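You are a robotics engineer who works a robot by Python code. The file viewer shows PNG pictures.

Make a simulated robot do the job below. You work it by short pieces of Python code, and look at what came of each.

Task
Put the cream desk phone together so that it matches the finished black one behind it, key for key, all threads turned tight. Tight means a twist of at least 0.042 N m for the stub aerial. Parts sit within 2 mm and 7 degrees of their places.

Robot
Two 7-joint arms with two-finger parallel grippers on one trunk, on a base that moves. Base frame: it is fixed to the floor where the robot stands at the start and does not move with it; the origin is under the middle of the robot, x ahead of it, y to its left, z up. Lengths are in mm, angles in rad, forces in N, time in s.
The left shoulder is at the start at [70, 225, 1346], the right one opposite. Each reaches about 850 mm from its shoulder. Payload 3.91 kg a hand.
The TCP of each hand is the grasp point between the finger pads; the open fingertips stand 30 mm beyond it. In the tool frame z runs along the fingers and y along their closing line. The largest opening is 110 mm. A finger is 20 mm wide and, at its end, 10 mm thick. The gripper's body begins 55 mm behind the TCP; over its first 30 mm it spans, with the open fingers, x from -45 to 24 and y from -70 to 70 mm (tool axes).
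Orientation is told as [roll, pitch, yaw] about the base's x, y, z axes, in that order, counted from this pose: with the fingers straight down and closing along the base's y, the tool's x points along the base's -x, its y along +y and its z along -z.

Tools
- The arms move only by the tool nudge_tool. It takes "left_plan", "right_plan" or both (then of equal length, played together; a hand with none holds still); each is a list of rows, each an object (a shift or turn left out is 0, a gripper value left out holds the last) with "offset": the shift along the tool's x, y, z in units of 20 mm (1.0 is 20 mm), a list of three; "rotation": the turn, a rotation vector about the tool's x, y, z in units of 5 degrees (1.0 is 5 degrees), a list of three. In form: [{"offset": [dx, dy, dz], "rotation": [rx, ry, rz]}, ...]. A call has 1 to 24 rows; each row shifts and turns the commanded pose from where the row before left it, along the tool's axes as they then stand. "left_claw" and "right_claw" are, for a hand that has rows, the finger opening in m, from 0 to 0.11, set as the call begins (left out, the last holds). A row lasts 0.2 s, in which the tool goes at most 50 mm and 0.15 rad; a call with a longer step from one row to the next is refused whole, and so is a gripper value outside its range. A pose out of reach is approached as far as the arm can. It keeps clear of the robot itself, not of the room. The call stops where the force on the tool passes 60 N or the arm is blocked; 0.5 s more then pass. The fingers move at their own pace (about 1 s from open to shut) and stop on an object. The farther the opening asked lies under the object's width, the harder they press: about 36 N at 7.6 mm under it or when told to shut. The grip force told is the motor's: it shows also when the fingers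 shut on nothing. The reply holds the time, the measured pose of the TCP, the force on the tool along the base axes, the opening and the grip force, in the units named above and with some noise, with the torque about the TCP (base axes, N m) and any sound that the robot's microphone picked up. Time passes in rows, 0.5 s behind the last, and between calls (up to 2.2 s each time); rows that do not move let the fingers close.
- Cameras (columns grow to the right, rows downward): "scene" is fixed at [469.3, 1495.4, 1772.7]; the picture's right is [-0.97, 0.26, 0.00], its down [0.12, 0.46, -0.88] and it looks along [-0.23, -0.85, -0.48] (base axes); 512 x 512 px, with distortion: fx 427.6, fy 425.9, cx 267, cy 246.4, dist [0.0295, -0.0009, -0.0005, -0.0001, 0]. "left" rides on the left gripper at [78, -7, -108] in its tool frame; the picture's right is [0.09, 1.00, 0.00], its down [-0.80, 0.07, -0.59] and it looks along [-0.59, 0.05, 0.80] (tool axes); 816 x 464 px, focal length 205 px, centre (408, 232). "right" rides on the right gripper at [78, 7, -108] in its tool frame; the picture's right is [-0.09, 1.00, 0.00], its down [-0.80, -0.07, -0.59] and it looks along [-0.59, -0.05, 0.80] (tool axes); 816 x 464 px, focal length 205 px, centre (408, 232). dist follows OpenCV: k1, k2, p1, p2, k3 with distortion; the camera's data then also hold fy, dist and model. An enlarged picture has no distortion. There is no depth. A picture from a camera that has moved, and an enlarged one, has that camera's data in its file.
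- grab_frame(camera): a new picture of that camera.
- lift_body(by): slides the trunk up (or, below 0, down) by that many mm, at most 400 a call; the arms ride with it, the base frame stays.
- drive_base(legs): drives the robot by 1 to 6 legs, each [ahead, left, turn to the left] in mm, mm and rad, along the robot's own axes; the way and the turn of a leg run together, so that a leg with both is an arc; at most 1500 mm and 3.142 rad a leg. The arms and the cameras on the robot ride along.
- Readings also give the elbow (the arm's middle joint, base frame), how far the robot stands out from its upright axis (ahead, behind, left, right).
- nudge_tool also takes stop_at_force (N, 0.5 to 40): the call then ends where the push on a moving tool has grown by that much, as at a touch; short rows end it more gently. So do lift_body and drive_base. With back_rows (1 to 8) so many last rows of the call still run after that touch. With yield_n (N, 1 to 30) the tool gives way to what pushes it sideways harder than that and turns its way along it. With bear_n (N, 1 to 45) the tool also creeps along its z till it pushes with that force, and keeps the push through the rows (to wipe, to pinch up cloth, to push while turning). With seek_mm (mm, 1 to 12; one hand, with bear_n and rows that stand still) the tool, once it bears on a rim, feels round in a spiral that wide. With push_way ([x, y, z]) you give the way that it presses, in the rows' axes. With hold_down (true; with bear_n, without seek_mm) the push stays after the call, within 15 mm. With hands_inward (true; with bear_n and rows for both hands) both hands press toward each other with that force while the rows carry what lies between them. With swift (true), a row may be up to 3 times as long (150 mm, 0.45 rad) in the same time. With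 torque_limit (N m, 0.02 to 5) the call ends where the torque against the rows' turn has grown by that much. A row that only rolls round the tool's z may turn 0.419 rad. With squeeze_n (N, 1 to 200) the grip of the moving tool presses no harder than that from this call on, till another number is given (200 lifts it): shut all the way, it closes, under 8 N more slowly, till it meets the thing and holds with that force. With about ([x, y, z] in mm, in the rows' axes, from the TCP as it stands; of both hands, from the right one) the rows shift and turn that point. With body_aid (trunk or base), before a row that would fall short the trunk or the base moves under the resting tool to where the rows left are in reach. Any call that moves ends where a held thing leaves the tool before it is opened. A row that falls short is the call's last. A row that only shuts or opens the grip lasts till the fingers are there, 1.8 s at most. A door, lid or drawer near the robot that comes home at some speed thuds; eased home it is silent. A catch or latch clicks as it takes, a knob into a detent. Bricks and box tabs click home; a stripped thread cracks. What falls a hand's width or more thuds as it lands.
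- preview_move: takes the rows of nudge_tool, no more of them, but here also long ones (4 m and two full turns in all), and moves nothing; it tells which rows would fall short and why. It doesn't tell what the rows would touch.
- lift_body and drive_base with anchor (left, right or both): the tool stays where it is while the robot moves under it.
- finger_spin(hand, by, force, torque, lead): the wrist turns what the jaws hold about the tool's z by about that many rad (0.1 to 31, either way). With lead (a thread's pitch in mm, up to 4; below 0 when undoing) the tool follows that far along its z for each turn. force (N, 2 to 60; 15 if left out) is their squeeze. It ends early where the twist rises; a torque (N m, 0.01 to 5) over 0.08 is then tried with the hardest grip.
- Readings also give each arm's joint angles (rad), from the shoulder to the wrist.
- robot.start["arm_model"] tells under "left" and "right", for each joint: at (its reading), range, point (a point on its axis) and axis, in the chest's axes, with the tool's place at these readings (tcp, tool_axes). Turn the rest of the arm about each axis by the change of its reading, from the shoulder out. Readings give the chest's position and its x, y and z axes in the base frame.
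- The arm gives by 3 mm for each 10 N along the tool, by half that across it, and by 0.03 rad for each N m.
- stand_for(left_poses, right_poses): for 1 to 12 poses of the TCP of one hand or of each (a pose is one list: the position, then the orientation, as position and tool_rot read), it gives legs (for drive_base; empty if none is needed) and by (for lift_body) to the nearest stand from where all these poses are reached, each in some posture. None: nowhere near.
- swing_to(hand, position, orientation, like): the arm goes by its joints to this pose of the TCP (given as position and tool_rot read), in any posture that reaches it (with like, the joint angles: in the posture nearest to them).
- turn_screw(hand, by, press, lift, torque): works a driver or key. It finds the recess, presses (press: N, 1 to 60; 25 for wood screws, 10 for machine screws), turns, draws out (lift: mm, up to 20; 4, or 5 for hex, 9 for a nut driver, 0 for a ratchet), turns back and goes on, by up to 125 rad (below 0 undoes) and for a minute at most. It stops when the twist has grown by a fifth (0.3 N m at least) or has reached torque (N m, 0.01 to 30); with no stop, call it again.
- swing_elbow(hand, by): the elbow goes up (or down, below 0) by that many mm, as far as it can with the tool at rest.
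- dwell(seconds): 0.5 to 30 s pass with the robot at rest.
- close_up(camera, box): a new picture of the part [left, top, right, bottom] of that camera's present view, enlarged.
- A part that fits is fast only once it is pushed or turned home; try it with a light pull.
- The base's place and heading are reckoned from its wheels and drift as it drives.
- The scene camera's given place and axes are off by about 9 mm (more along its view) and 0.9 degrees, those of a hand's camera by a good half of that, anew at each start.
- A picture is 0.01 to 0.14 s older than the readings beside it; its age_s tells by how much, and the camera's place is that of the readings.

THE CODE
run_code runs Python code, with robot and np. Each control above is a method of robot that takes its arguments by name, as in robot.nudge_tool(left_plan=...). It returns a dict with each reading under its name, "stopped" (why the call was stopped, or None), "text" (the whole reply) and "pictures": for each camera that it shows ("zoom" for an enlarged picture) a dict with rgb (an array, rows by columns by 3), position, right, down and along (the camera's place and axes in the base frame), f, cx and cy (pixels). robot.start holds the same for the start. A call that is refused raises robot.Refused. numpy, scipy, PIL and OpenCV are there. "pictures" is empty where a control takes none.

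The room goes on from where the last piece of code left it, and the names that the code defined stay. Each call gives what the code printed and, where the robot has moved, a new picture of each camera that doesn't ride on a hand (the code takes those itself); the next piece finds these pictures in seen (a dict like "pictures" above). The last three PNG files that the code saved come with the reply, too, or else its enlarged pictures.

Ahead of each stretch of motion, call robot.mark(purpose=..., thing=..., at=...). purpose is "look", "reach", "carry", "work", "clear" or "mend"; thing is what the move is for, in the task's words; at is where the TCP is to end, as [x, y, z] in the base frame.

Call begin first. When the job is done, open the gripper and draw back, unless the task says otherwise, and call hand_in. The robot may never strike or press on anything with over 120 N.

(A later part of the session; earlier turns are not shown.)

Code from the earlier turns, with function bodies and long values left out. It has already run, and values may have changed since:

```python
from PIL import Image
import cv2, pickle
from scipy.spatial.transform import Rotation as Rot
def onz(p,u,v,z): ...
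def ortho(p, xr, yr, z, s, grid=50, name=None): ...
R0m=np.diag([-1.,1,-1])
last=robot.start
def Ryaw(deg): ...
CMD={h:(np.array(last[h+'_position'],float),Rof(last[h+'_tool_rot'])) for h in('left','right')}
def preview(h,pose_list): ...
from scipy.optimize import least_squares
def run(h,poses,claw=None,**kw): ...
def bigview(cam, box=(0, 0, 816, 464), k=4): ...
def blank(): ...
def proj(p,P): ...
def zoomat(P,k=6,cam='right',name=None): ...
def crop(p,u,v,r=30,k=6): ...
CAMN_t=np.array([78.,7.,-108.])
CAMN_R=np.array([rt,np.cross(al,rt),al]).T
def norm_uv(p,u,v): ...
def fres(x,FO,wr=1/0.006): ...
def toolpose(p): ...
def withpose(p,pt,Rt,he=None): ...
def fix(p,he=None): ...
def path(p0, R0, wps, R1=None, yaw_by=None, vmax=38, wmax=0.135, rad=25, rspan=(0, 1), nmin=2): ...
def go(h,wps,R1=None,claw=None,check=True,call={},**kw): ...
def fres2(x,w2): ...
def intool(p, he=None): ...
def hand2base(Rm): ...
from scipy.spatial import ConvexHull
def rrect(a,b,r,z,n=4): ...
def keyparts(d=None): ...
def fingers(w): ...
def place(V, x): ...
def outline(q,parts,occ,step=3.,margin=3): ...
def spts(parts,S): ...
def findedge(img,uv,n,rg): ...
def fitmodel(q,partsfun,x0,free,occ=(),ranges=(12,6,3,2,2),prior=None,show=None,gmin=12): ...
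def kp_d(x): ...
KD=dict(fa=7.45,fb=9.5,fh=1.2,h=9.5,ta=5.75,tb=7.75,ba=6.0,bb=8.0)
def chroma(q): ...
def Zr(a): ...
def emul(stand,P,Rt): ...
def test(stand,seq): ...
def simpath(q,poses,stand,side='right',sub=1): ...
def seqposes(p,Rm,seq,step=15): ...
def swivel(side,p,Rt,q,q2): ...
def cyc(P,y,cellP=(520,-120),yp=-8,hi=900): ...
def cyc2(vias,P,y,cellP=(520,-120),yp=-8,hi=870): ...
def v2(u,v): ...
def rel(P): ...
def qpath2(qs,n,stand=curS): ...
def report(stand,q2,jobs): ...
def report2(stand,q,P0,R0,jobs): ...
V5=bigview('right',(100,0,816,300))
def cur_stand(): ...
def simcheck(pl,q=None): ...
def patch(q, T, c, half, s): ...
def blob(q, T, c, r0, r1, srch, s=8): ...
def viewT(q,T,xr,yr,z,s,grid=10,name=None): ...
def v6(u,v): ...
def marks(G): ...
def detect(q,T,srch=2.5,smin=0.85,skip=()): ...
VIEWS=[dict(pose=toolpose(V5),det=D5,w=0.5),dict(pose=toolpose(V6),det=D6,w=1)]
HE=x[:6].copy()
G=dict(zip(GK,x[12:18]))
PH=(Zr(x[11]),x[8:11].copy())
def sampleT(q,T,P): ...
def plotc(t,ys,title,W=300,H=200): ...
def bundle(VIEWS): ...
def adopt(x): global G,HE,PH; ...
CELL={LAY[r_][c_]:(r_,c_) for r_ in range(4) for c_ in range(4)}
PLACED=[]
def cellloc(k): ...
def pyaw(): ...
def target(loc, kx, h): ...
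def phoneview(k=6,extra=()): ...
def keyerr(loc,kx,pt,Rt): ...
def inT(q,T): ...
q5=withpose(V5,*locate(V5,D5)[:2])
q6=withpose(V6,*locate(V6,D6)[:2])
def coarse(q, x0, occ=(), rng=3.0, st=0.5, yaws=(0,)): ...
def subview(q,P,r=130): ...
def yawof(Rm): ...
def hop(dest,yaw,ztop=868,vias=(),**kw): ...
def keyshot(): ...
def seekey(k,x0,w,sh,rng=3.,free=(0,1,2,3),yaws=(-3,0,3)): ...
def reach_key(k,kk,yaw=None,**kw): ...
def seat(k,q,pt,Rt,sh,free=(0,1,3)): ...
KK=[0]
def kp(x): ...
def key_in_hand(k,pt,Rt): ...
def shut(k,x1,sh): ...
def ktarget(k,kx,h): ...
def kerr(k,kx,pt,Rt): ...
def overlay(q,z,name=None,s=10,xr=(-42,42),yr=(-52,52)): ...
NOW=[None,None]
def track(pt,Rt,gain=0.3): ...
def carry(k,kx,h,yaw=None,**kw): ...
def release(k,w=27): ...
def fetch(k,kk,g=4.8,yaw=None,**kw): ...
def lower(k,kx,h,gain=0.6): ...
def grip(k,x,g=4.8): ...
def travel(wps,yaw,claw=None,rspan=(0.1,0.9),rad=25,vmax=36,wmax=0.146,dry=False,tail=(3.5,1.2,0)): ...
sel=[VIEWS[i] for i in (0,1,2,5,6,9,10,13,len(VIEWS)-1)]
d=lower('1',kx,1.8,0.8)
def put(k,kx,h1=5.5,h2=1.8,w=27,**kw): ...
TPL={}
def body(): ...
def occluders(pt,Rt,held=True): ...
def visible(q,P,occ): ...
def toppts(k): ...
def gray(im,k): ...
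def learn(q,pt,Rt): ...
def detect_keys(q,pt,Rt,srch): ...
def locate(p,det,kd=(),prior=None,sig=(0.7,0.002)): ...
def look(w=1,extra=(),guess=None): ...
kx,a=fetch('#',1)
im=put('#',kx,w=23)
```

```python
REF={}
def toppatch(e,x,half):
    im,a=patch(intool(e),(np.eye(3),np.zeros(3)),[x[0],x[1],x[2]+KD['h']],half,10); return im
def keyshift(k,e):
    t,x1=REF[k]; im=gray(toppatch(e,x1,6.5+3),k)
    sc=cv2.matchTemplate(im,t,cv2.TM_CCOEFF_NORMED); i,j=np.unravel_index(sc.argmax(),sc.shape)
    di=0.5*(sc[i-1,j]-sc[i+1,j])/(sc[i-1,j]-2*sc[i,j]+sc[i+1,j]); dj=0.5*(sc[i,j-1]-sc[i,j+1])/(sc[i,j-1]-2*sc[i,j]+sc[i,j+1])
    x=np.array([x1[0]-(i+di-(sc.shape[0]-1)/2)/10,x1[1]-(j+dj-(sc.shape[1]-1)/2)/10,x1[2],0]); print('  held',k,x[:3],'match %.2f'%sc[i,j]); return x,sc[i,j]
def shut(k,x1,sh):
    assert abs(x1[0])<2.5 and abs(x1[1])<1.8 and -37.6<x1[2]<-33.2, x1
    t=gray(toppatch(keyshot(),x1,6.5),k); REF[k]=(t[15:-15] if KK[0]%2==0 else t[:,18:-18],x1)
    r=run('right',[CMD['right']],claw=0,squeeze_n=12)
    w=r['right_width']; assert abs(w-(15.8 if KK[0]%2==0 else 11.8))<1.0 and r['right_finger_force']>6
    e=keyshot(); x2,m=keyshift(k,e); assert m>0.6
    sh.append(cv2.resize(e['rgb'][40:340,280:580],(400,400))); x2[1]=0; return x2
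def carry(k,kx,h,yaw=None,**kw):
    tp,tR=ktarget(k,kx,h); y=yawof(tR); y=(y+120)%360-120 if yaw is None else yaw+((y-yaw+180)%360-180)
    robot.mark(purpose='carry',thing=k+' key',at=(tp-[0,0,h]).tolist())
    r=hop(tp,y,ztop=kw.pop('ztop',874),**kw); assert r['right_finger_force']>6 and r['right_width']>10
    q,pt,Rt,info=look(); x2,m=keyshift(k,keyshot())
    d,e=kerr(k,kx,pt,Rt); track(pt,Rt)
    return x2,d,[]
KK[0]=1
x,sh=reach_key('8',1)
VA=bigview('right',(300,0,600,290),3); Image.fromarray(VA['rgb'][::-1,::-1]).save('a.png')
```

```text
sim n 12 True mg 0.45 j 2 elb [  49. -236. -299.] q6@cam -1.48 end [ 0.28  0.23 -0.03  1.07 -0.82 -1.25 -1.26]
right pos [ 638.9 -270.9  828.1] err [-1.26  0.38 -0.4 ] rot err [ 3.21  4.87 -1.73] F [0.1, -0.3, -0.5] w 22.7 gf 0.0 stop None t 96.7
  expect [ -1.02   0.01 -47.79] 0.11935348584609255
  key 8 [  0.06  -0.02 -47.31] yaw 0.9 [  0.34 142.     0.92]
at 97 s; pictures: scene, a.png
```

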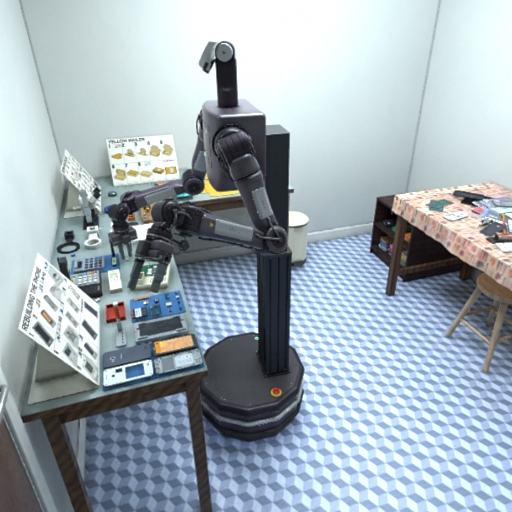

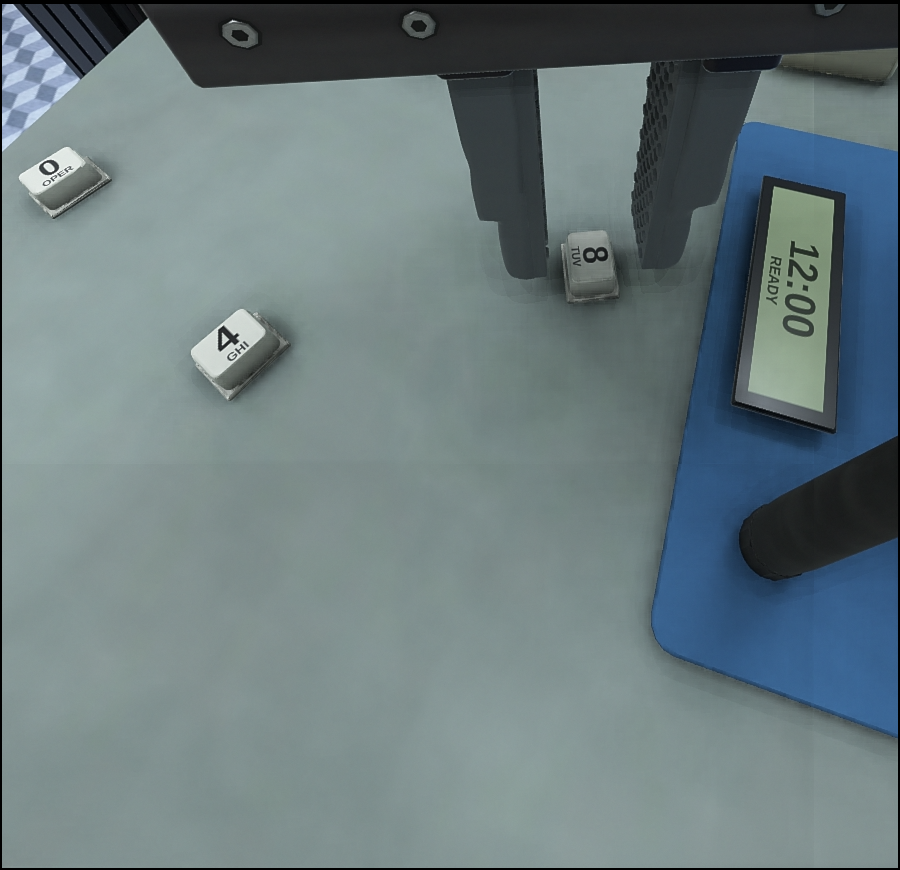

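```python
VA=bigview('right',(150,0,450,290),4); im=VA['rgb'].copy(); q=fix(VA)
print(q['position'])
b=onz(q,*proj(fix(V5),[696,-327,789.6])[None][0]*0+proj(q,[696,-327,782]),782)
for z in range(782,900,10):
    u,v=proj(q,[696.5,-329,z]); cv2.circle(im,(int(u),int(v)),4,(255,0,0),-1); cv2.putText(im,str(z),(int(u)-20,int(v)-10),0,0.5,(255,255,0),1)
Image.fromarray(im).save('a.png')
```

```text
[ 666.26 -349.43  939.94]
at 97 s; pictures: a.png
```

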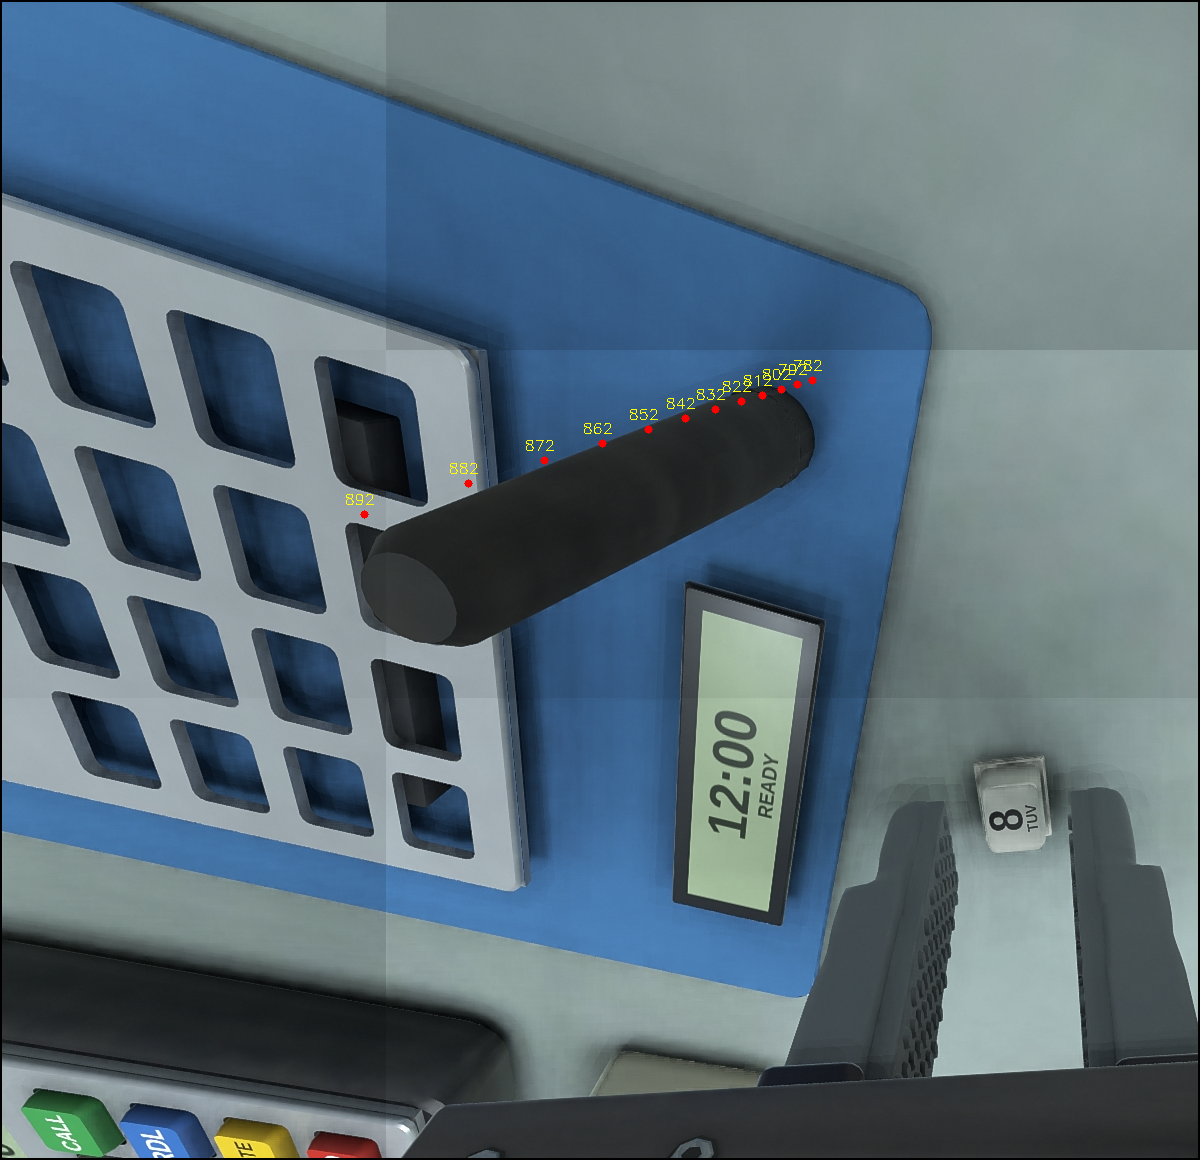

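```python
VA8=VA
x1,sh2=grip('8',x); kx=shut('8',x1,sh2)
Image.fromarray(np.hstack(sh2)).save('a.png')
im=put('8',kx,w=23); Image.fromarray(im).save('b.png'); print(TPL.keys())
```

```text
right pos [ 640.1 -272.   816. ] err [-0.06 -0.76 -0.02] rot err [3.13 4.92 0.1 ] F [0.2, -0.8, -0.3] w 22.7 gf 0.0 stop None t 97.5
  key 8 [  0.09  -0.11 -34.73] yaw -0.0 [  0.27 156.     0.86]
right pos [ 640.4 -272.   815.6] err [ 0.24 -0.76 -0.42] rot err [ 4.47 -0.   -1.91] F [-0.3, 0.1, -0.4] w 12.0 gf 12.2 stop None t 98.9
  held 8 [  0.25  -0.1  -34.73] match 0.92
  sim n 13 True mg 0.43 j 2 elb [  74. -230. -300.] q6@cam -1.53 end [-0.13  0.11 -0.36  1.63 -0.56 -1.45 -0.51]
right pos [502.7 -94.  849.6] err [-1.04  0.27 -0.26] rot err [0.   0.   0.93] F [0.1, -0.1, 0.2] w 12.0 gf 11.9 stop None t 102.0
  look [503.95 -94.84 849.52] yaw 82.3 {'n': (15, 4), 'rms': 0.4, 'd': [0.1, -1.6, 0.3], 'sd': [0.07, 0.03, 0.12]} vs CMD [ 0.21 -0.57 -0.34]
  held 8 [  0.26  -0.1  -34.73] match 0.92
  off cell [ 0.24 -0.5   5.16] deg [ 0.05  0.08 -0.02]
right pos [503.1 -92.9 847.6] err [-0.6   1.22  1.  ] rot err [0.   0.   1.05] F [0.3, 0.8, -0.8] w 12.0 gf 12.1 stop None t 102.7
  look [504.02 -93.94 847.42] yaw 82.3 {'n': (15, 4), 'rms': 0.5, 'd': [0.1, 0.2, 1.2], 'sd': [0.07, 0.03, 0.11]} vs CMD [0.32 0.18 0.82]
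  off cell [0.15 0.37 3.06] deg [ 0.01  0.14 -0.02]
right pos [502.8 -92.8 847.1] err [-0.9   1.32  0.5 ] rot err [0.   0.   1.05] F [0.8, 0.5, 0.9] w 22.7 gf 0.1 stop None t 103.5
  look [503.71 -93.9  846.94] yaw 82.3 {'n': (26, 3), 'rms': 0.5, 'd': [0.0, 0.1, 1.2], 'sd': [0.06, 0.03, 0.11]} vs CMD [0.01 0.22 0.33]
dict_keys(['END', 'CALL', '6', '2', '#', '7', '8'])
at 104 s; pictures: scene, a.png, b.png
```

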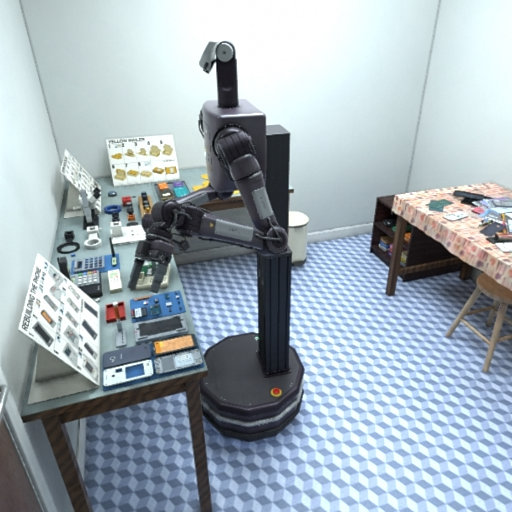

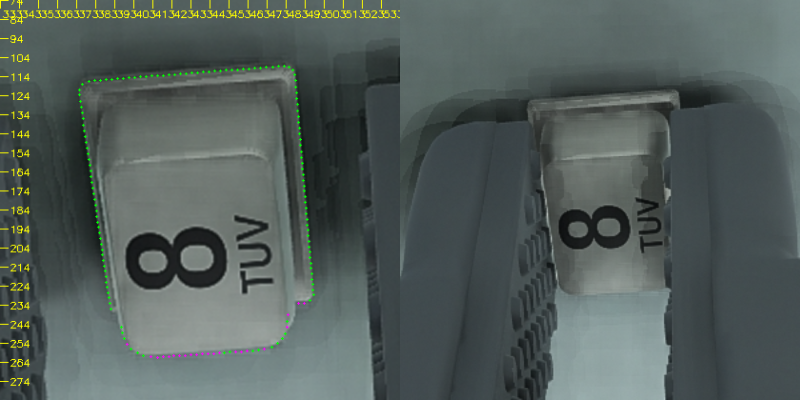

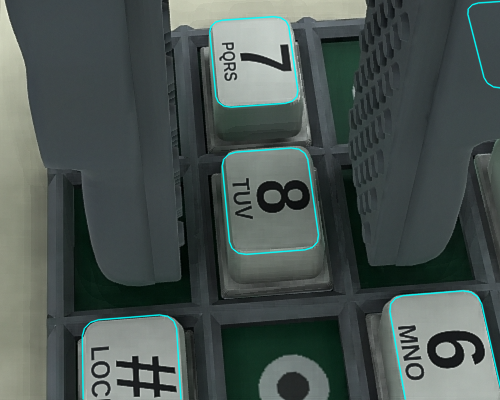

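```python
kx,a=fetch('MUTE',0,claw=27)
Image.fromarray(a).save('a.png')
im=put('MUTE',kx); Image.fromarray(im).save('b.png')
```

```text
sim n 14 True mg 0.27 j 5 elb [  18. -229. -296.] q6@cam -1.5 end [-0.2   0.19  0.48  1.5  -1.02 -1.26 -1.26]
right pos [ 477.8 -388.8  827.8] err [-0.29  1.82 -0.7 ] rot err [ 4.62  2.15 -2.38] F [0.2, 0.7, -0.2] w 27.0 gf 0.1 stop None t 107.2
  expect [ -1.27   0.19 -47.76] 0.27619153838657207
  key MUTE [ -0.07   0.03 -47.77] yaw 0.2 [  0.25 146.     1.  ]
right pos [ 477.6 -390.8  814.4] err [-0.48 -0.14 -1.16] rot err [ 4.62  2.15 -2.38] F [-0.2, 0.1, 0.7] w 27.0 gf 0.0 stop None t 108.1
  key MUTE [  0.29  -0.27 -34.53] yaw 0.4 [  0.28 150.     0.86]
right pos [ 477.7 -388.5  814.1] err [-0.38  2.16 -1.46] rot err [ 0.24 -0.97 -1.38] F [0.0, 0.8, -0.3] w 15.8 gf 10.0 stop None t 109.6
  held MUTE [  0.89  -0.16 -34.53] match 0.93
  sim n 20 True mg 0.32 j 2 elb [   7. -208. -294.] q6@cam -1.52 end [-0.26  0.08 -0.29  1.73  0.01 -1.46  0.43]
right pos [ 495.1 -138.4  849. ] err [-1.61  1.09 -0.67] rot err [9.58 3.77 5.71] F [0.0, 0.1, -0.4] w 15.8 gf 9.6 stop None t 114.0
  look [ 496.57 -138.88  849.72] yaw -7.6 {'n': (50, 3), 'rms': 0.7, 'd': [-1.5, 0.5, 0.0], 'sd': [0.07, 0.04, 0.12]} vs CMD [-0.14  0.61  0.05]
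  held MUTE [  0.91  -0.16 -34.53] match 0.92
  off cell [-0.33  0.78  5.55] deg [0.33 0.19 0.14]
right pos [ 496.5 -138.7  846. ] err [-0.3   1.1  -0.13] rot err [9.58 3.78 4.95] F [-0.4, -0.8, -0.2] w 15.8 gf 10.1 stop None t 114.8
  look [ 496.84 -139.05  846.61] yaw -7.6 {'n': (50, 4), 'rms': 0.7, 'd': [-0.3, -0.2, 0.2], 'sd': [0.06, 0.04, 0.11]} vs CMD [0.04 0.75 0.47]
  off cell [-0.05  0.64  2.44] deg [0.31 0.2  0.14]
right pos [ 496.3 -138.6  845.5] err [-0.5   1.2  -0.63] rot err [4.75 5.42 4.96] F [0.2, -0.9, 0.0] w 26.9 gf 0.0 stop None t 115.9
  look [ 496.69 -138.96  846.04] yaw -7.6 {'n': (50, 6), 'rms': 0.7, 'd': [-0.2, -0.2, -0.0], 'sd': [0.06, 0.04, 0.11]} vs CMD [-0.11  0.84 -0.09]
at 116 s; pictures: scene, a.png, b.png
```

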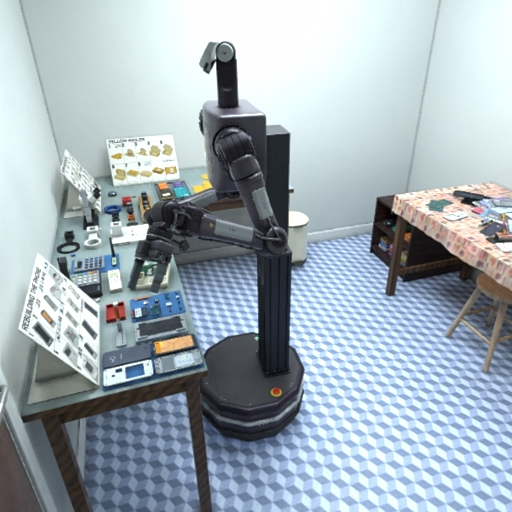

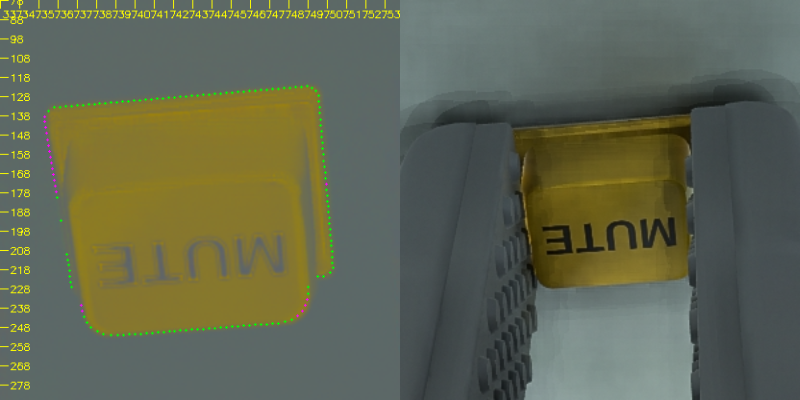

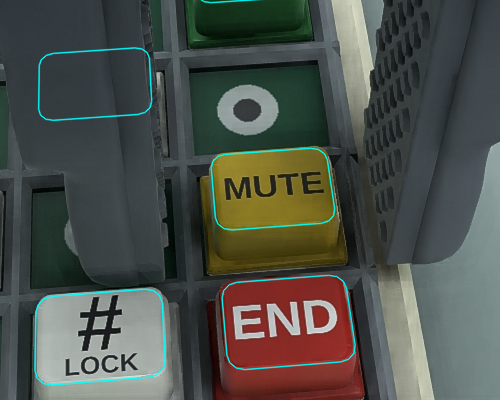

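```python
p0,R0=CMD['right']
def turnseq(p0,y0,p1,y1,n=6): return [(np.array(p0,float)+(np.array(p1,float)-p0)*s,Ryaw(y0+(y1-y0)*s)) for s in np.arange(1,n+1)/n]
c4=PH[0]@cellloc('4')+PH[1]; cs=PH[0]@cellloc('*')+PH[1]
seq=[(p0+[0,0,25],R0),(np.array([563,-328,868.]),Ryaw(-17)),(np.array([563,-328,815.]),Ryaw(-17)),(np.array([563,-328,874.]),Ryaw(-17))]+turnseq([563,-328,874],-17,np.r_[c4[:2],874],172,5)+[(np.r_[c4[:2],846],Ryaw(172)),(np.r_[c4[:2],868],Ryaw(172)),(np.array([556.4,-206,868]),Ryaw(177)),(np.array([556.4,-206,815]),Ryaw(177)),(np.array([556.4,-206,874]),Ryaw(177))]+turnseq([556.4,-206,874],177,np.r_[cs[:2],874],-8,5)
print(preview('right',seq)['text'])
fine=[a for seg in seqposes(p0,R0,seq,20) for a in seg]; Q=simcheck(fine); print(Q[:,:7].min(0),Q[:,:7].max(0)); blank()
```

```text
every row is in reach
  sim n 125 False mg 0.0 j 5 elb [  39. -219. -299.] q6@cam -1.54 end [-0.19  0.1  -0.53  1.75  0.09 -1.53  0.59]
[-0.27 -0.02 -0.53  1.33 -1.47 -1.54 -1.73] [ 0.16  0.38  0.31  1.8   0.09 -1.1   0.59]
at 116 s; pictures: scene, a.png
```

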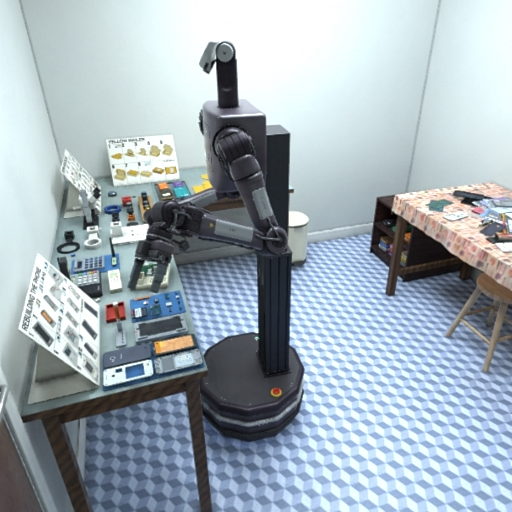

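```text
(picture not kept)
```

```python
kx,a=fetch('4',2)
Image.fromarray(a).save('a.png')
im=put('4',kx,ztop=872,rspan=(0.08,0.8)); Image.fromarray(im).save('b.png'); print(last['right_joint angles'])
```

```text
sim n 12 True mg 0.38 j 2 elb [  33. -219. -298.] q6@cam -1.52 end [-0.04  0.01  0.29  1.44 -0.12 -1.41  0.13]
right pos [ 561.6 -327.5  826.3] err [-1.53  0.45 -2.2 ] rot err [ 4.7   1.69 -1.88] F [-0.3, 0.1, -0.1] w 26.9 gf 0.0 stop None t 118.6
  expect [  0.84  -0.2  -46.43] 0.18438816606040978
  key 4 [  0.42   0.82 -46.65] yaw 0.2 [  0.27 146.     0.99]
right pos [ 561.8 -326.8  814.9] err [-1.72  0.76 -1.78] rot err [ 4.7   1.69 -1.88] F [0.4, 0.6, 0.8] w 26.9 gf 0.1 stop None t 119.5
  key 4 [ -0.36  -0.2  -34.76] yaw 0.3 [  0.3  158.     0.99]
right pos [ 562.7 -326.7  814.6] err [-0.82  0.86 -2.08] rot err [ 2.43  4.48 -2.88] F [0.5, 0.7, 0.0] w 16.0 gf 10.6 stop None t 121.1
  held 4 [ -0.03  -0.18 -34.76] match 0.92
  sim n 30 True mg 0.06 j 5 elb [  64. -226. -300.] q6@cam -1.54 end [ 0.14  0.16 -0.48  1.43 -1.17 -1.34 -1.38]
right pos [ 533.2 -129.9  869.6] err [-0.71 -0.82 -2.4 ] rot err [5.81 4.03 4.39] F [-0.4, -0.2, 1.0] w 16.0 gf 10.6 stop None t 126.4
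right pos [524.7 -73.  850.1] err [-0.96  0.78  0.2 ] rot err [3.91 6.53 0.13] F [-0.3, -0.5, 1.0] w 16.0 gf 10.8 stop None t 127.8
  look [525.36 -73.98 849.8 ] yaw 172.3 {'n': (41, 6), 'rms': 1.0, 'd': [0.5, 0.5, 0.4], 'sd': [0.06, 0.06, 0.07]} vs CMD [-0.3 -0.2 -0.1]
  held 4 [ -0.04  -0.18 -34.76] match 0.93
  off cell [-0.61 -0.25  5.4 ] deg [-0.01  0.57 -0.02]
right pos [522.3 -75.2 846.3] err [-3.65 -1.46 -0.17] rot err [ 4.91  6.39 -2.77] F [0.8, 0.0, -0.1] w 16.0 gf 11.0 stop None t 128.7
  look [525.6  -74.73 847.01] yaw 172.2 {'n': (41, 5), 'rms': 0.9, 'd': [0.7, -0.6, 0.3], 'sd': [0.06, 0.06, 0.07]} vs CMD [-0.35 -0.99  0.55]
  off cell [-0.22 -0.88  2.62] deg [ 0.11  0.48 -0.08]
right pos [522.6 -75.3 846.3] err [-3.35 -1.56 -0.17] rot err [ 2.79  5.68 -0.76] F [0.0, -0.1, -0.4] w 26.9 gf 0.2 stop None t 129.4
  look [525.92 -74.75 846.97] yaw 172.2 {'n': (35, 6), 'rms': 1.0, 'd': [0.8, -0.6, 0.4], 'sd': [0.06, 0.06, 0.07]} vs CMD [-0.03 -1.01  0.5 ]
[0.098, 0.138, -0.445, 1.443, -1.065, -1.375, -1.513]
at 129 s; pictures: scene, a.png, b.png
```

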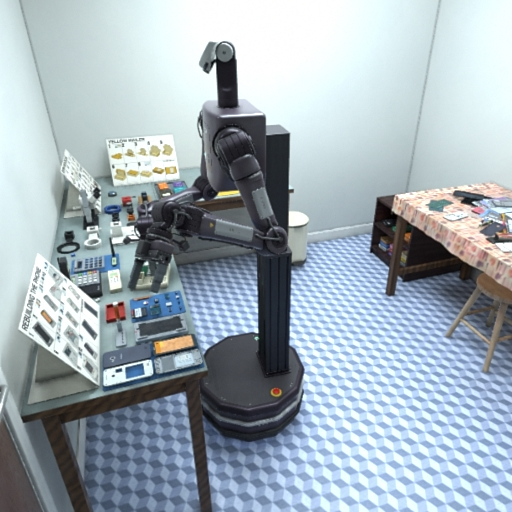

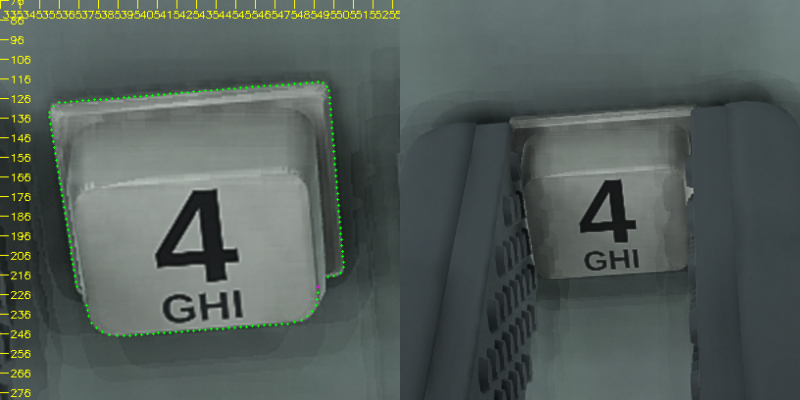

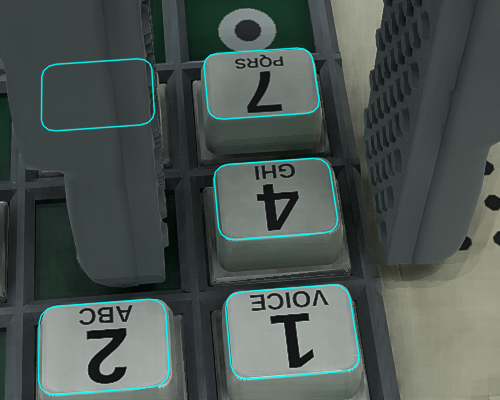

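```python
VC=bigview('right',(200,0,620,270),5); QC=withpose(VC,*NOW)
viewT(QC,PH,(-10,125),(-65,125),0,6,10,'c.png')
adopt_prev=(HE.copy(),dict(G),PH)
kx,a=fetch('*',0)
Image.fromarray(a).save('a.png')
im=put('*',kx,ztop=872,rspan=(0.08,0.85)); Image.fromarray(im).save('b.png'); print(last['right_joint angles'])
```

```text
sim n 10 True mg 0.12 j 5 elb [ 102. -245. -297.] q6@cam - end [ 0.1   0.31 -0.25  1.37 -1.1  -1.2  -1.79]
right pos [ 556.  -206.3  826.5] err [-0.42 -0.4  -2.  ] rot err [5.37 7.75 1.37] F [-0.8, -0.4, 0.3] w 26.9 gf 0.0 stop None t 131.7
  expect [ -0.5    0.7  -46.69] 0.044730175101237946
  key * [ -0.07  -0.2  -47.13] yaw 1.5 [  0.27 146.     0.95]
right pos [ 555.2 -204.9  815.3] err [-1.26  0.88 -0.9 ] rot err [ 0.98 -1.02  0.73] F [0.3, 0.2, -0.1] w 26.9 gf 0.1 stop None t 132.6
  key * [ -1.03  -0.07 -34.7 ] yaw -0.1 [  0.23 158.     0.97]
right pos [ 555.7 -206.3  816.7] err [-0.76 -0.52  0.5 ] rot err [5.04 1.89 2.72] F [-1.1, 0.5, 0.3] w 15.9 gf 10.3 stop None t 134.2
  held * [ -0.76  -0.01 -34.7 ] match 0.89
  sim n 29 True mg 0.39 j 5 elb [  29. -229. -297.] q6@cam -1.53 end [-0.18  0.06 -0.56  1.65  0.42 -1.46  0.29]
right pos [497.9 -87.9 871.5] err [-1.03  1.41 -0.48] rot err [-0.53  4.09 -4.72] F [-0.4, 0.3, 0.5] w 15.8 gf 10.4 stop None t 139.4
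right pos [487.5 -67.2 849.5] err [-1.29  1.58 -0.34] rot err [5.49 3.29 0.72] F [-0.3, -0.1, -0.1] w 15.8 gf 10.2 stop None t 140.7
  look [488.6  -67.68 849.46] yaw -7.8 {'n': (38, 3), 'rms': 0.7, 'd': [-0.3, 0.7, -0.7], 'sd': [0.06, 0.08, 0.09]} vs CMD [-0.18  1.1  -0.37]
  held * [ -0.78  -0.01 -34.7 ] match 0.79
  off cell [-0.39  1.2   5.13] deg [ 0.21  0.1  -0.13]
right pos [488.1 -68.9 845.5] err [-0.8   0.48 -1.1 ] rot err [5.49 3.29 1.4 ] F [0.0, 0.6, -0.6] w 15.8 gf 10.1 stop None t 141.6
  look [488.64 -69.32 846.07] yaw -7.9 {'n': (40, 3), 'rms': 0.7, 'd': [0.5, -1.8, -0.5], 'sd': [0.05, 0.06, 0.08]} vs CMD [-0.26  0.07 -0.53]
  off cell [-0.14 -0.44  1.73] deg [ 0.18  0.11 -0.16]
right pos [488.3 -69.  845.4] err [-0.6   0.38 -1.2 ] rot err [ 5.05  7.39 -0.6 ] F [-0.5, 0.4, -0.1] w 26.7 gf 0.0 stop None t 142.3
  look [488.98 -69.32 845.88] yaw -7.9 {'n': (30, 5), 'rms': 0.8, 'd': [0.6, -1.7, -0.7], 'sd': [0.06, 0.08, 0.09]} vs CMD [ 0.08  0.06 -0.71]
[-0.178, 0.051, -0.552, 1.641, 0.389, -1.454, 0.3]
at 142 s; pictures: scene, c.png, a.png, b.png
```

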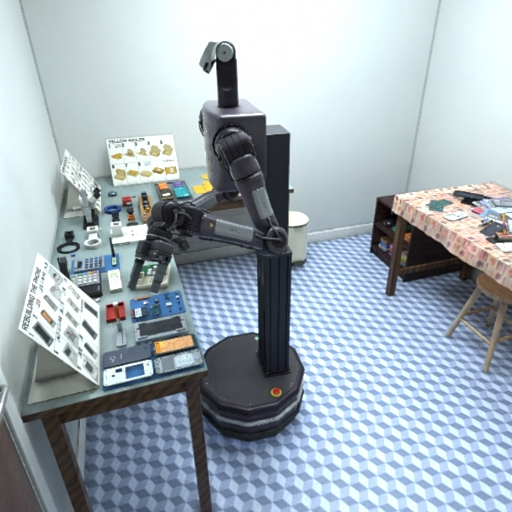

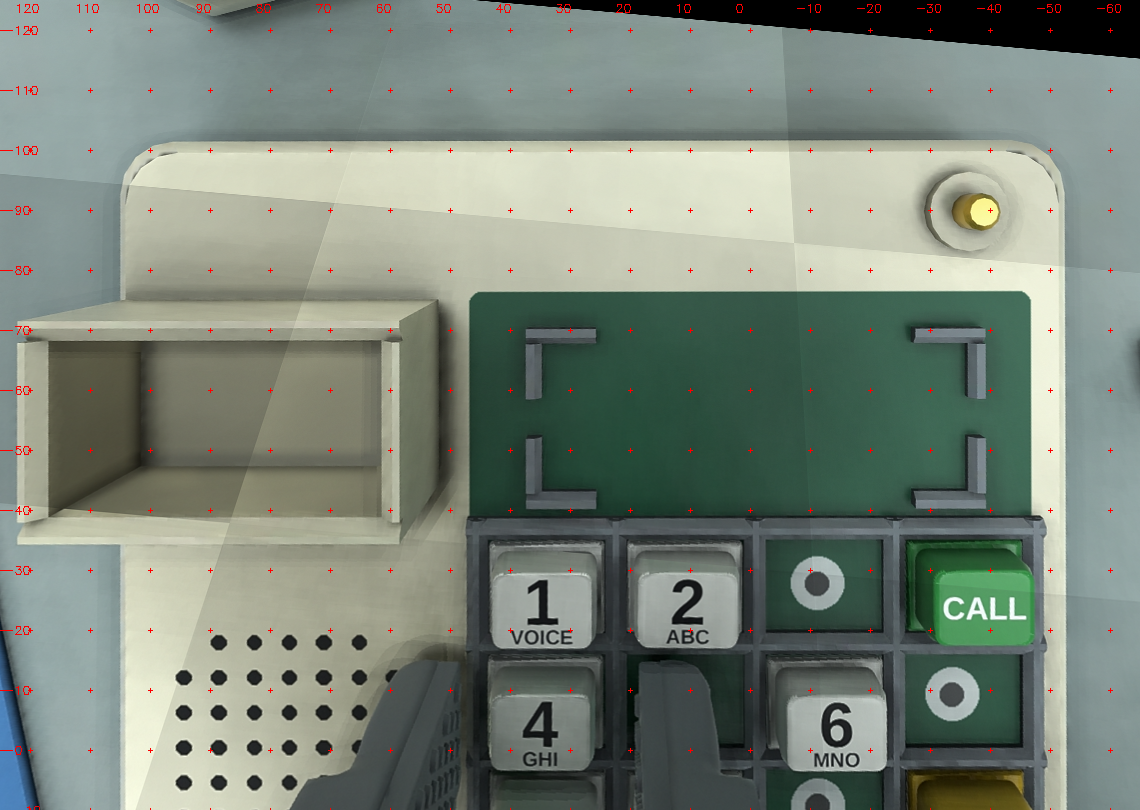

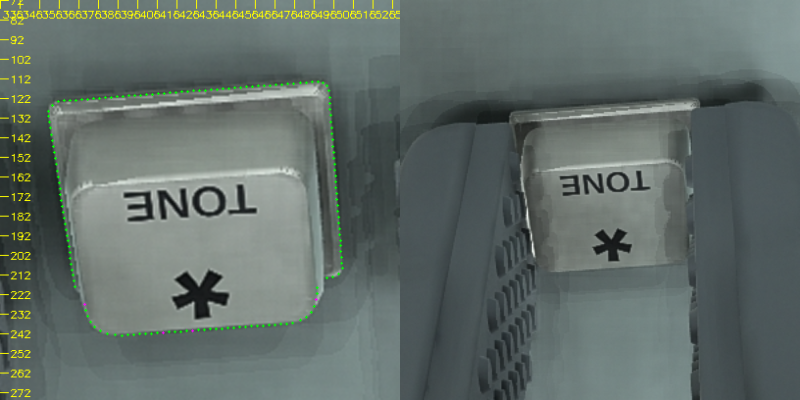

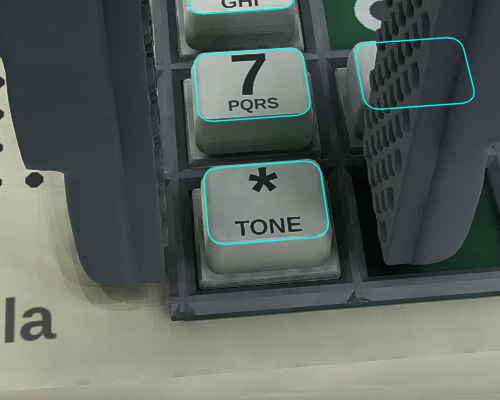

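```python
def put_between(k,kx,w=24,clear=0.9,**kw):
    g=kx[2]+30+KD['h']; print('  grip depth %.1f'%g)
    x2,d,sh=carry(k,kx,g+3.6,**kw)
    assert np.abs(d[:2]).max()<3 and abs(x2[0]-kx[0])<0.7
    d=lower(k,kx,g+clear-0.2,0.6 if np.abs(d[:2]).max()<1 else 0.75)
    print('  fingertips over neighbours %.1f'%(d[2]-g))
    assert np.abs(d[:2]).max()<0.9 and 0.15<d[2]-g<2.2 and last['right_force'][2]<1.6
    return release(k,w)
kx,a=fetch('5',0,g=3.3)
Image.fromarray(a).save('a.png')
im=put_between('5',kx,w=26); Image.fromarray(im).save('b.png')
```

```text
sim n 10 True mg 0.38 j 2 elb [ -18. -216. -288.] q6@cam -1.51 end [-0.35 -0.02  0.    1.73  0.1  -1.38 -0.2 ]
right pos [ 479.8 -228.2  828.2] err [-0.76 -0.19 -0.3 ] rot err [8.76 2.88 2.6 ] F [0.7, -0.1, 0.3] w 26.7 gf 0.2 stop None t 144.5
  expect [  0.13  -0.21 -47.54] -0.07888160340786021
  key 5 [  0.3    0.61 -48.13] yaw 0.5 [  0.23 146.     0.99]
right pos [ 479.5 -227.7  815.7] err [-1.2  -0.08 -1.  ] rot err [ 7.77  2.77 -0.4 ] F [0.1, -0.2, 0.7] w 26.7 gf 0.0 stop None t 145.3
  key 5 [  0.75   0.11 -35.38] yaw 0.5 [  0.28 157.     0.99]
right pos [ 478.4 -229.3  814.7] err [-2.3  -1.68 -2.  ] rot err [2.89 1.29 1.61] F [0.1, 0.0, -0.2] w 15.9 gf 10.0 stop None t 146.7
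  held 5 [  0.44  -0.07 -35.38] match 0.94
  grip depth 4.3
  sim n 10 True mg 0.38 j 2 elb [ -19. -217. -288.] q6@cam -1.53 end [-0.14  0.02 -0.44  1.61  0.34 -1.47  0.23]
right pos [521.7 -97.2 853.1] err [-0.46 -0.68  0.23] rot err [ 2.12  0.72 -1.27] F [-0.2, -0.2, 0.4] w 15.9 gf 10.1 stop None t 149.0
  look [522.35 -96.08 852.76] yaw -8.0 {'n': (48, 6), 'rms': 0.8, 'd': [-0.7, -0.2, -0.8], 'sd': [0.05, 0.06, 0.06]} vs CMD [ 0.18  0.44 -0.11]
  held 5 [  0.45  -0.07 -35.38] match 0.92
  off cell [0.14 0.43 7.74] deg [-0.05 -0.03 -0.24]
right pos [521.6 -95.9 849.7] err [-0.5   0.73 -0.55] rot err [ 2.12  0.72 -0.01] F [0.6, -0.7, 0.5] w 15.9 gf 9.7 stop None t 149.7
  look [522.36 -96.79 850.15] yaw -7.9 {'n': (48, 5), 'rms': 0.8, 'd': [-0.9, 0.5, 0.0], 'sd': [0.05, 0.06, 0.06]} vs CMD [ 0.26 -0.16 -0.09]
  off cell [ 0.28 -0.25  5.14] deg [-0.01 -0.08 -0.23]
  fingertips over neighbours 0.9
right pos [521.4 -95.7 850.2] err [-0.7   0.93 -0.05] rot err [ 0.41  2.97 -0.01] F [0.1, 0.0, 0.4] w 25.9 gf 0.1 stop None t 150.5
  look [522.29 -96.57 850.65] yaw -7.9 {'n': (48, 7), 'rms': 0.8, 'd': [-0.1, 0.4, 0.9], 'sd': [0.05, 0.06, 0.06]} vs CMD [0.19 0.05 0.4 ]
at 151 s; pictures: scene, a.png, b.png
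```

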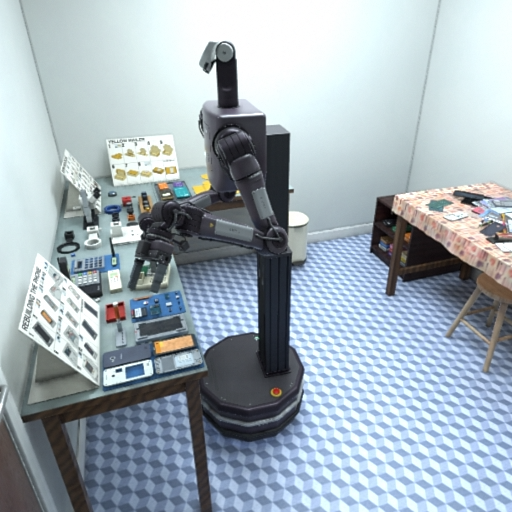

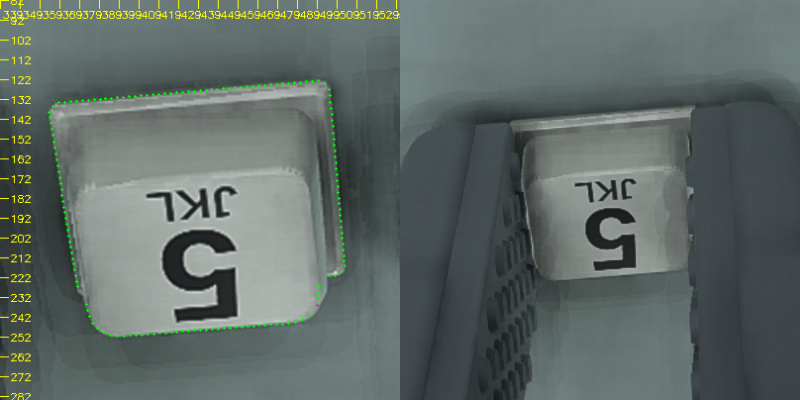

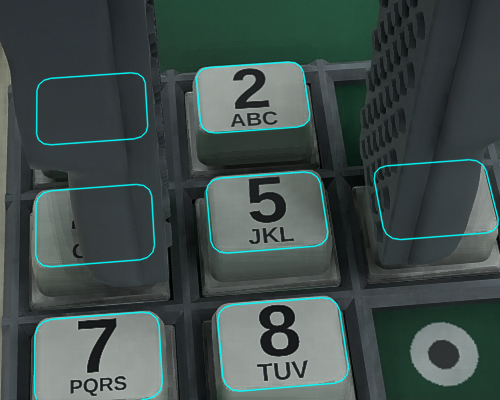

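```python
kx,a=fetch('0',2,g=3.1)
Image.fromarray(a).save('a.png')
im=put_between('0',kx,w=26,ztop=872,rspan=(0.08,0.85)); Image.fromarray(im).save('b.png')
q,pt,Rt,info=look(); overlay(q,9.63,'c.png');
```

```text
sim n 12 True mg 0.28 j 2 elb [  -7. -192. -289.] q6@cam -1.52 end [-0.31 -0.12  0.26  1.71  0.16 -1.38 -0.14]
right pos [ 474.  -302.   827.3] err [-1.58  0.03 -1.2 ] rot err [3.16 0.1  3.57] F [0.1, 0.3, 0.2] w 25.9 gf 0.0 stop None t 153.3
  expect [  0.44   0.27 -47.62] -0.11707482727639465
  key 0 [  0.43   1.   -47.15] yaw -0.1 [  0.29 146.     0.99]
right pos [ 474.8 -300.8  816.6] err [-1.2   0.73 -1.28] rot err [3.16 0.1  3.57] F [-0.2, -0.6, -0.3] w 25.9 gf 0.0 stop None t 154.3
  key 0 [ -0.12   0.42 -36.48] yaw -0.1 [  0.28 156.     0.99]
right pos [ 474.8 -300.4  817. ] err [-1.2   1.13 -0.88] rot err [2.1  3.55 4.57] F [-0.6, 0.5, -1.0] w 16.1 gf 10.4 stop None t 155.7
  held 0 [  0.38  -0.03 -36.48] match 0.91
  grip depth 3.1
  sim n 29 True mg 0.29 j 2 elb [  -8. -193. -289.] q6@cam -1.49 end [-0.07  0.18 -0.39  1.62 -1.02 -1.41 -1.58]
right pos [ 484.  -120.9  870.7] err [ 0.01  0.63 -1.3 ] rot err [3.52 3.55 3.06] F [-0.3, 0.3, -0.2] w 16.0 gf 10.7 stop None t 161.0
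right pos [484.2 -91.5 852.1] err [-1.12  0.02 -0.77] rot err [ 6.49  3.15 -2.88] F [-0.4, 0.2, -0.9] w 16.0 gf 10.4 stop None t 162.1
  look [485.59 -91.25 853.5 ] yaw 172.1 {'n': (48, 10), 'rms': 1.1, 'd': [0.8, -2.2, 1.0], 'sd': [0.06, 0.05, 0.09]} vs CMD [0.27 0.28 0.63]
  held 0 [  0.38  -0.03 -36.48] match 0.91
  off cell [-0.01  0.35  7.38] deg [ 0.06  0.37 -0.19]
right pos [484.6 -91.8 849.8] err [-0.78 -0.15  0.08] rot err [2.51 3.7  6.13] F [-0.2, -0.5, 1.2] w 16.0 gf 10.6 stop None t 162.7
  look [485.53 -91.85 850.22] yaw 172.6 {'n': (48, 9), 'rms': 1.1, 'd': [1.9, -0.5, 0.6], 'sd': [0.06, 0.04, 0.08]} vs CMD [ 0.15 -0.2   0.5 ]
  off cell [-0.01 -0.3   4.11] deg [0.01 0.41 0.33]
  fingertips over neighbours 1.0
right pos [484.3 -91.3 849.8] err [-1.08  0.35  0.08] rot err [0.53 3.96 6.13] F [0.5, 1.0, 1.6] w 25.8 gf 0.1 stop None t 163.5
  look [485.25 -91.34 850.21] yaw 172.6 {'n': (48, 10), 'rms': 1.1, 'd': [0.9, -0.1, -0.5], 'sd': [0.06, 0.04, 0.08]} vs CMD [-0.13  0.31  0.49]
  look [485.26 -91.34 850.22] yaw 172.6 {'n': (48, 11), 'rms': 1.1, 'd': [0.9, -0.1, -0.5], 'sd': [0.06, 0.04, 0.08]} vs CMD [-0.08  0.22  0.35]
at 164 s; pictures: scene, a.png, b.png, c.png
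```

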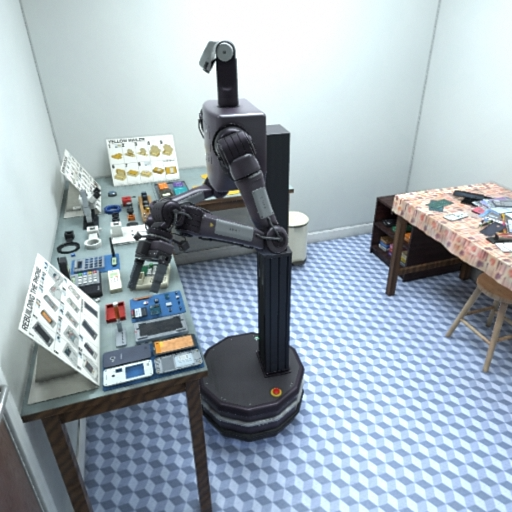

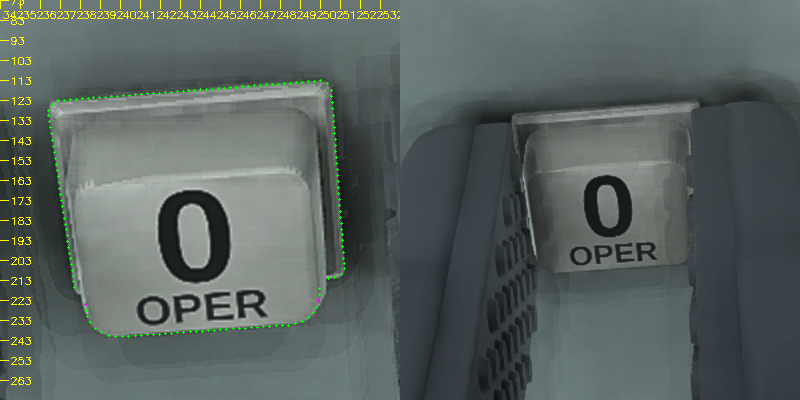

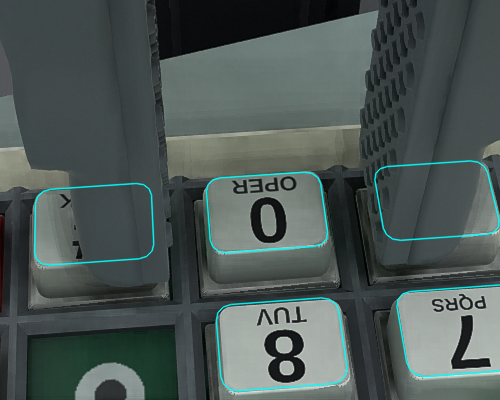

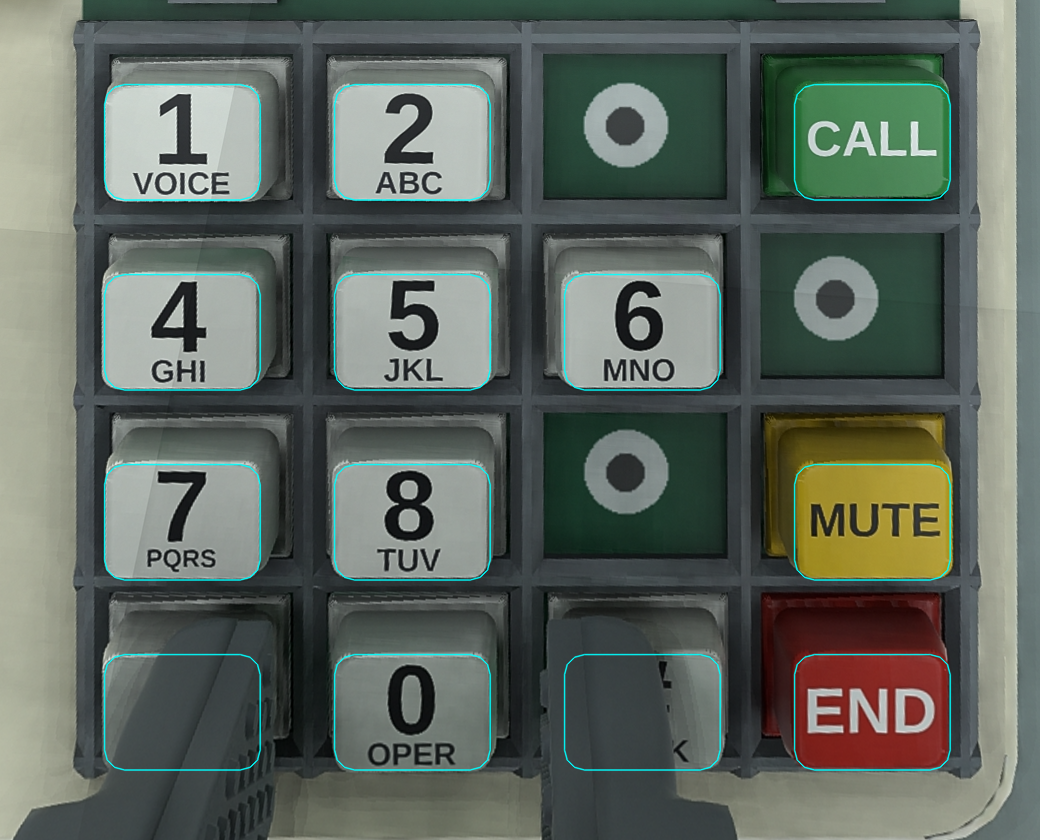

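```python
qa=fix(VA8); W0=(np.eye(3),np.zeros(3))
ims=[np.hstack([ortho(q_,(670,720),(-305,-215),z,7,10) for q_ in(qa,q5)]) for z in (793,)]
Image.fromarray(np.vstack(ims)).save('a.png')
Image.fromarray(np.vstack([viewT(q_,PH,(36,78),(-45,45),3,12,5) for q_ in(QC,q6)])).save('b.png')
print(inT(QC,PH)['position'],inT(q6,PH)['position'],qa['position'],q5['position'])
```

```text
[ 92.52  21.15 148.7 ] [-108.1   -20.1   195.67] [ 666.26 -349.43  939.94] [ 565.45 -608.27 1156.04]
at 164 s; pictures: a.png, b.png
```

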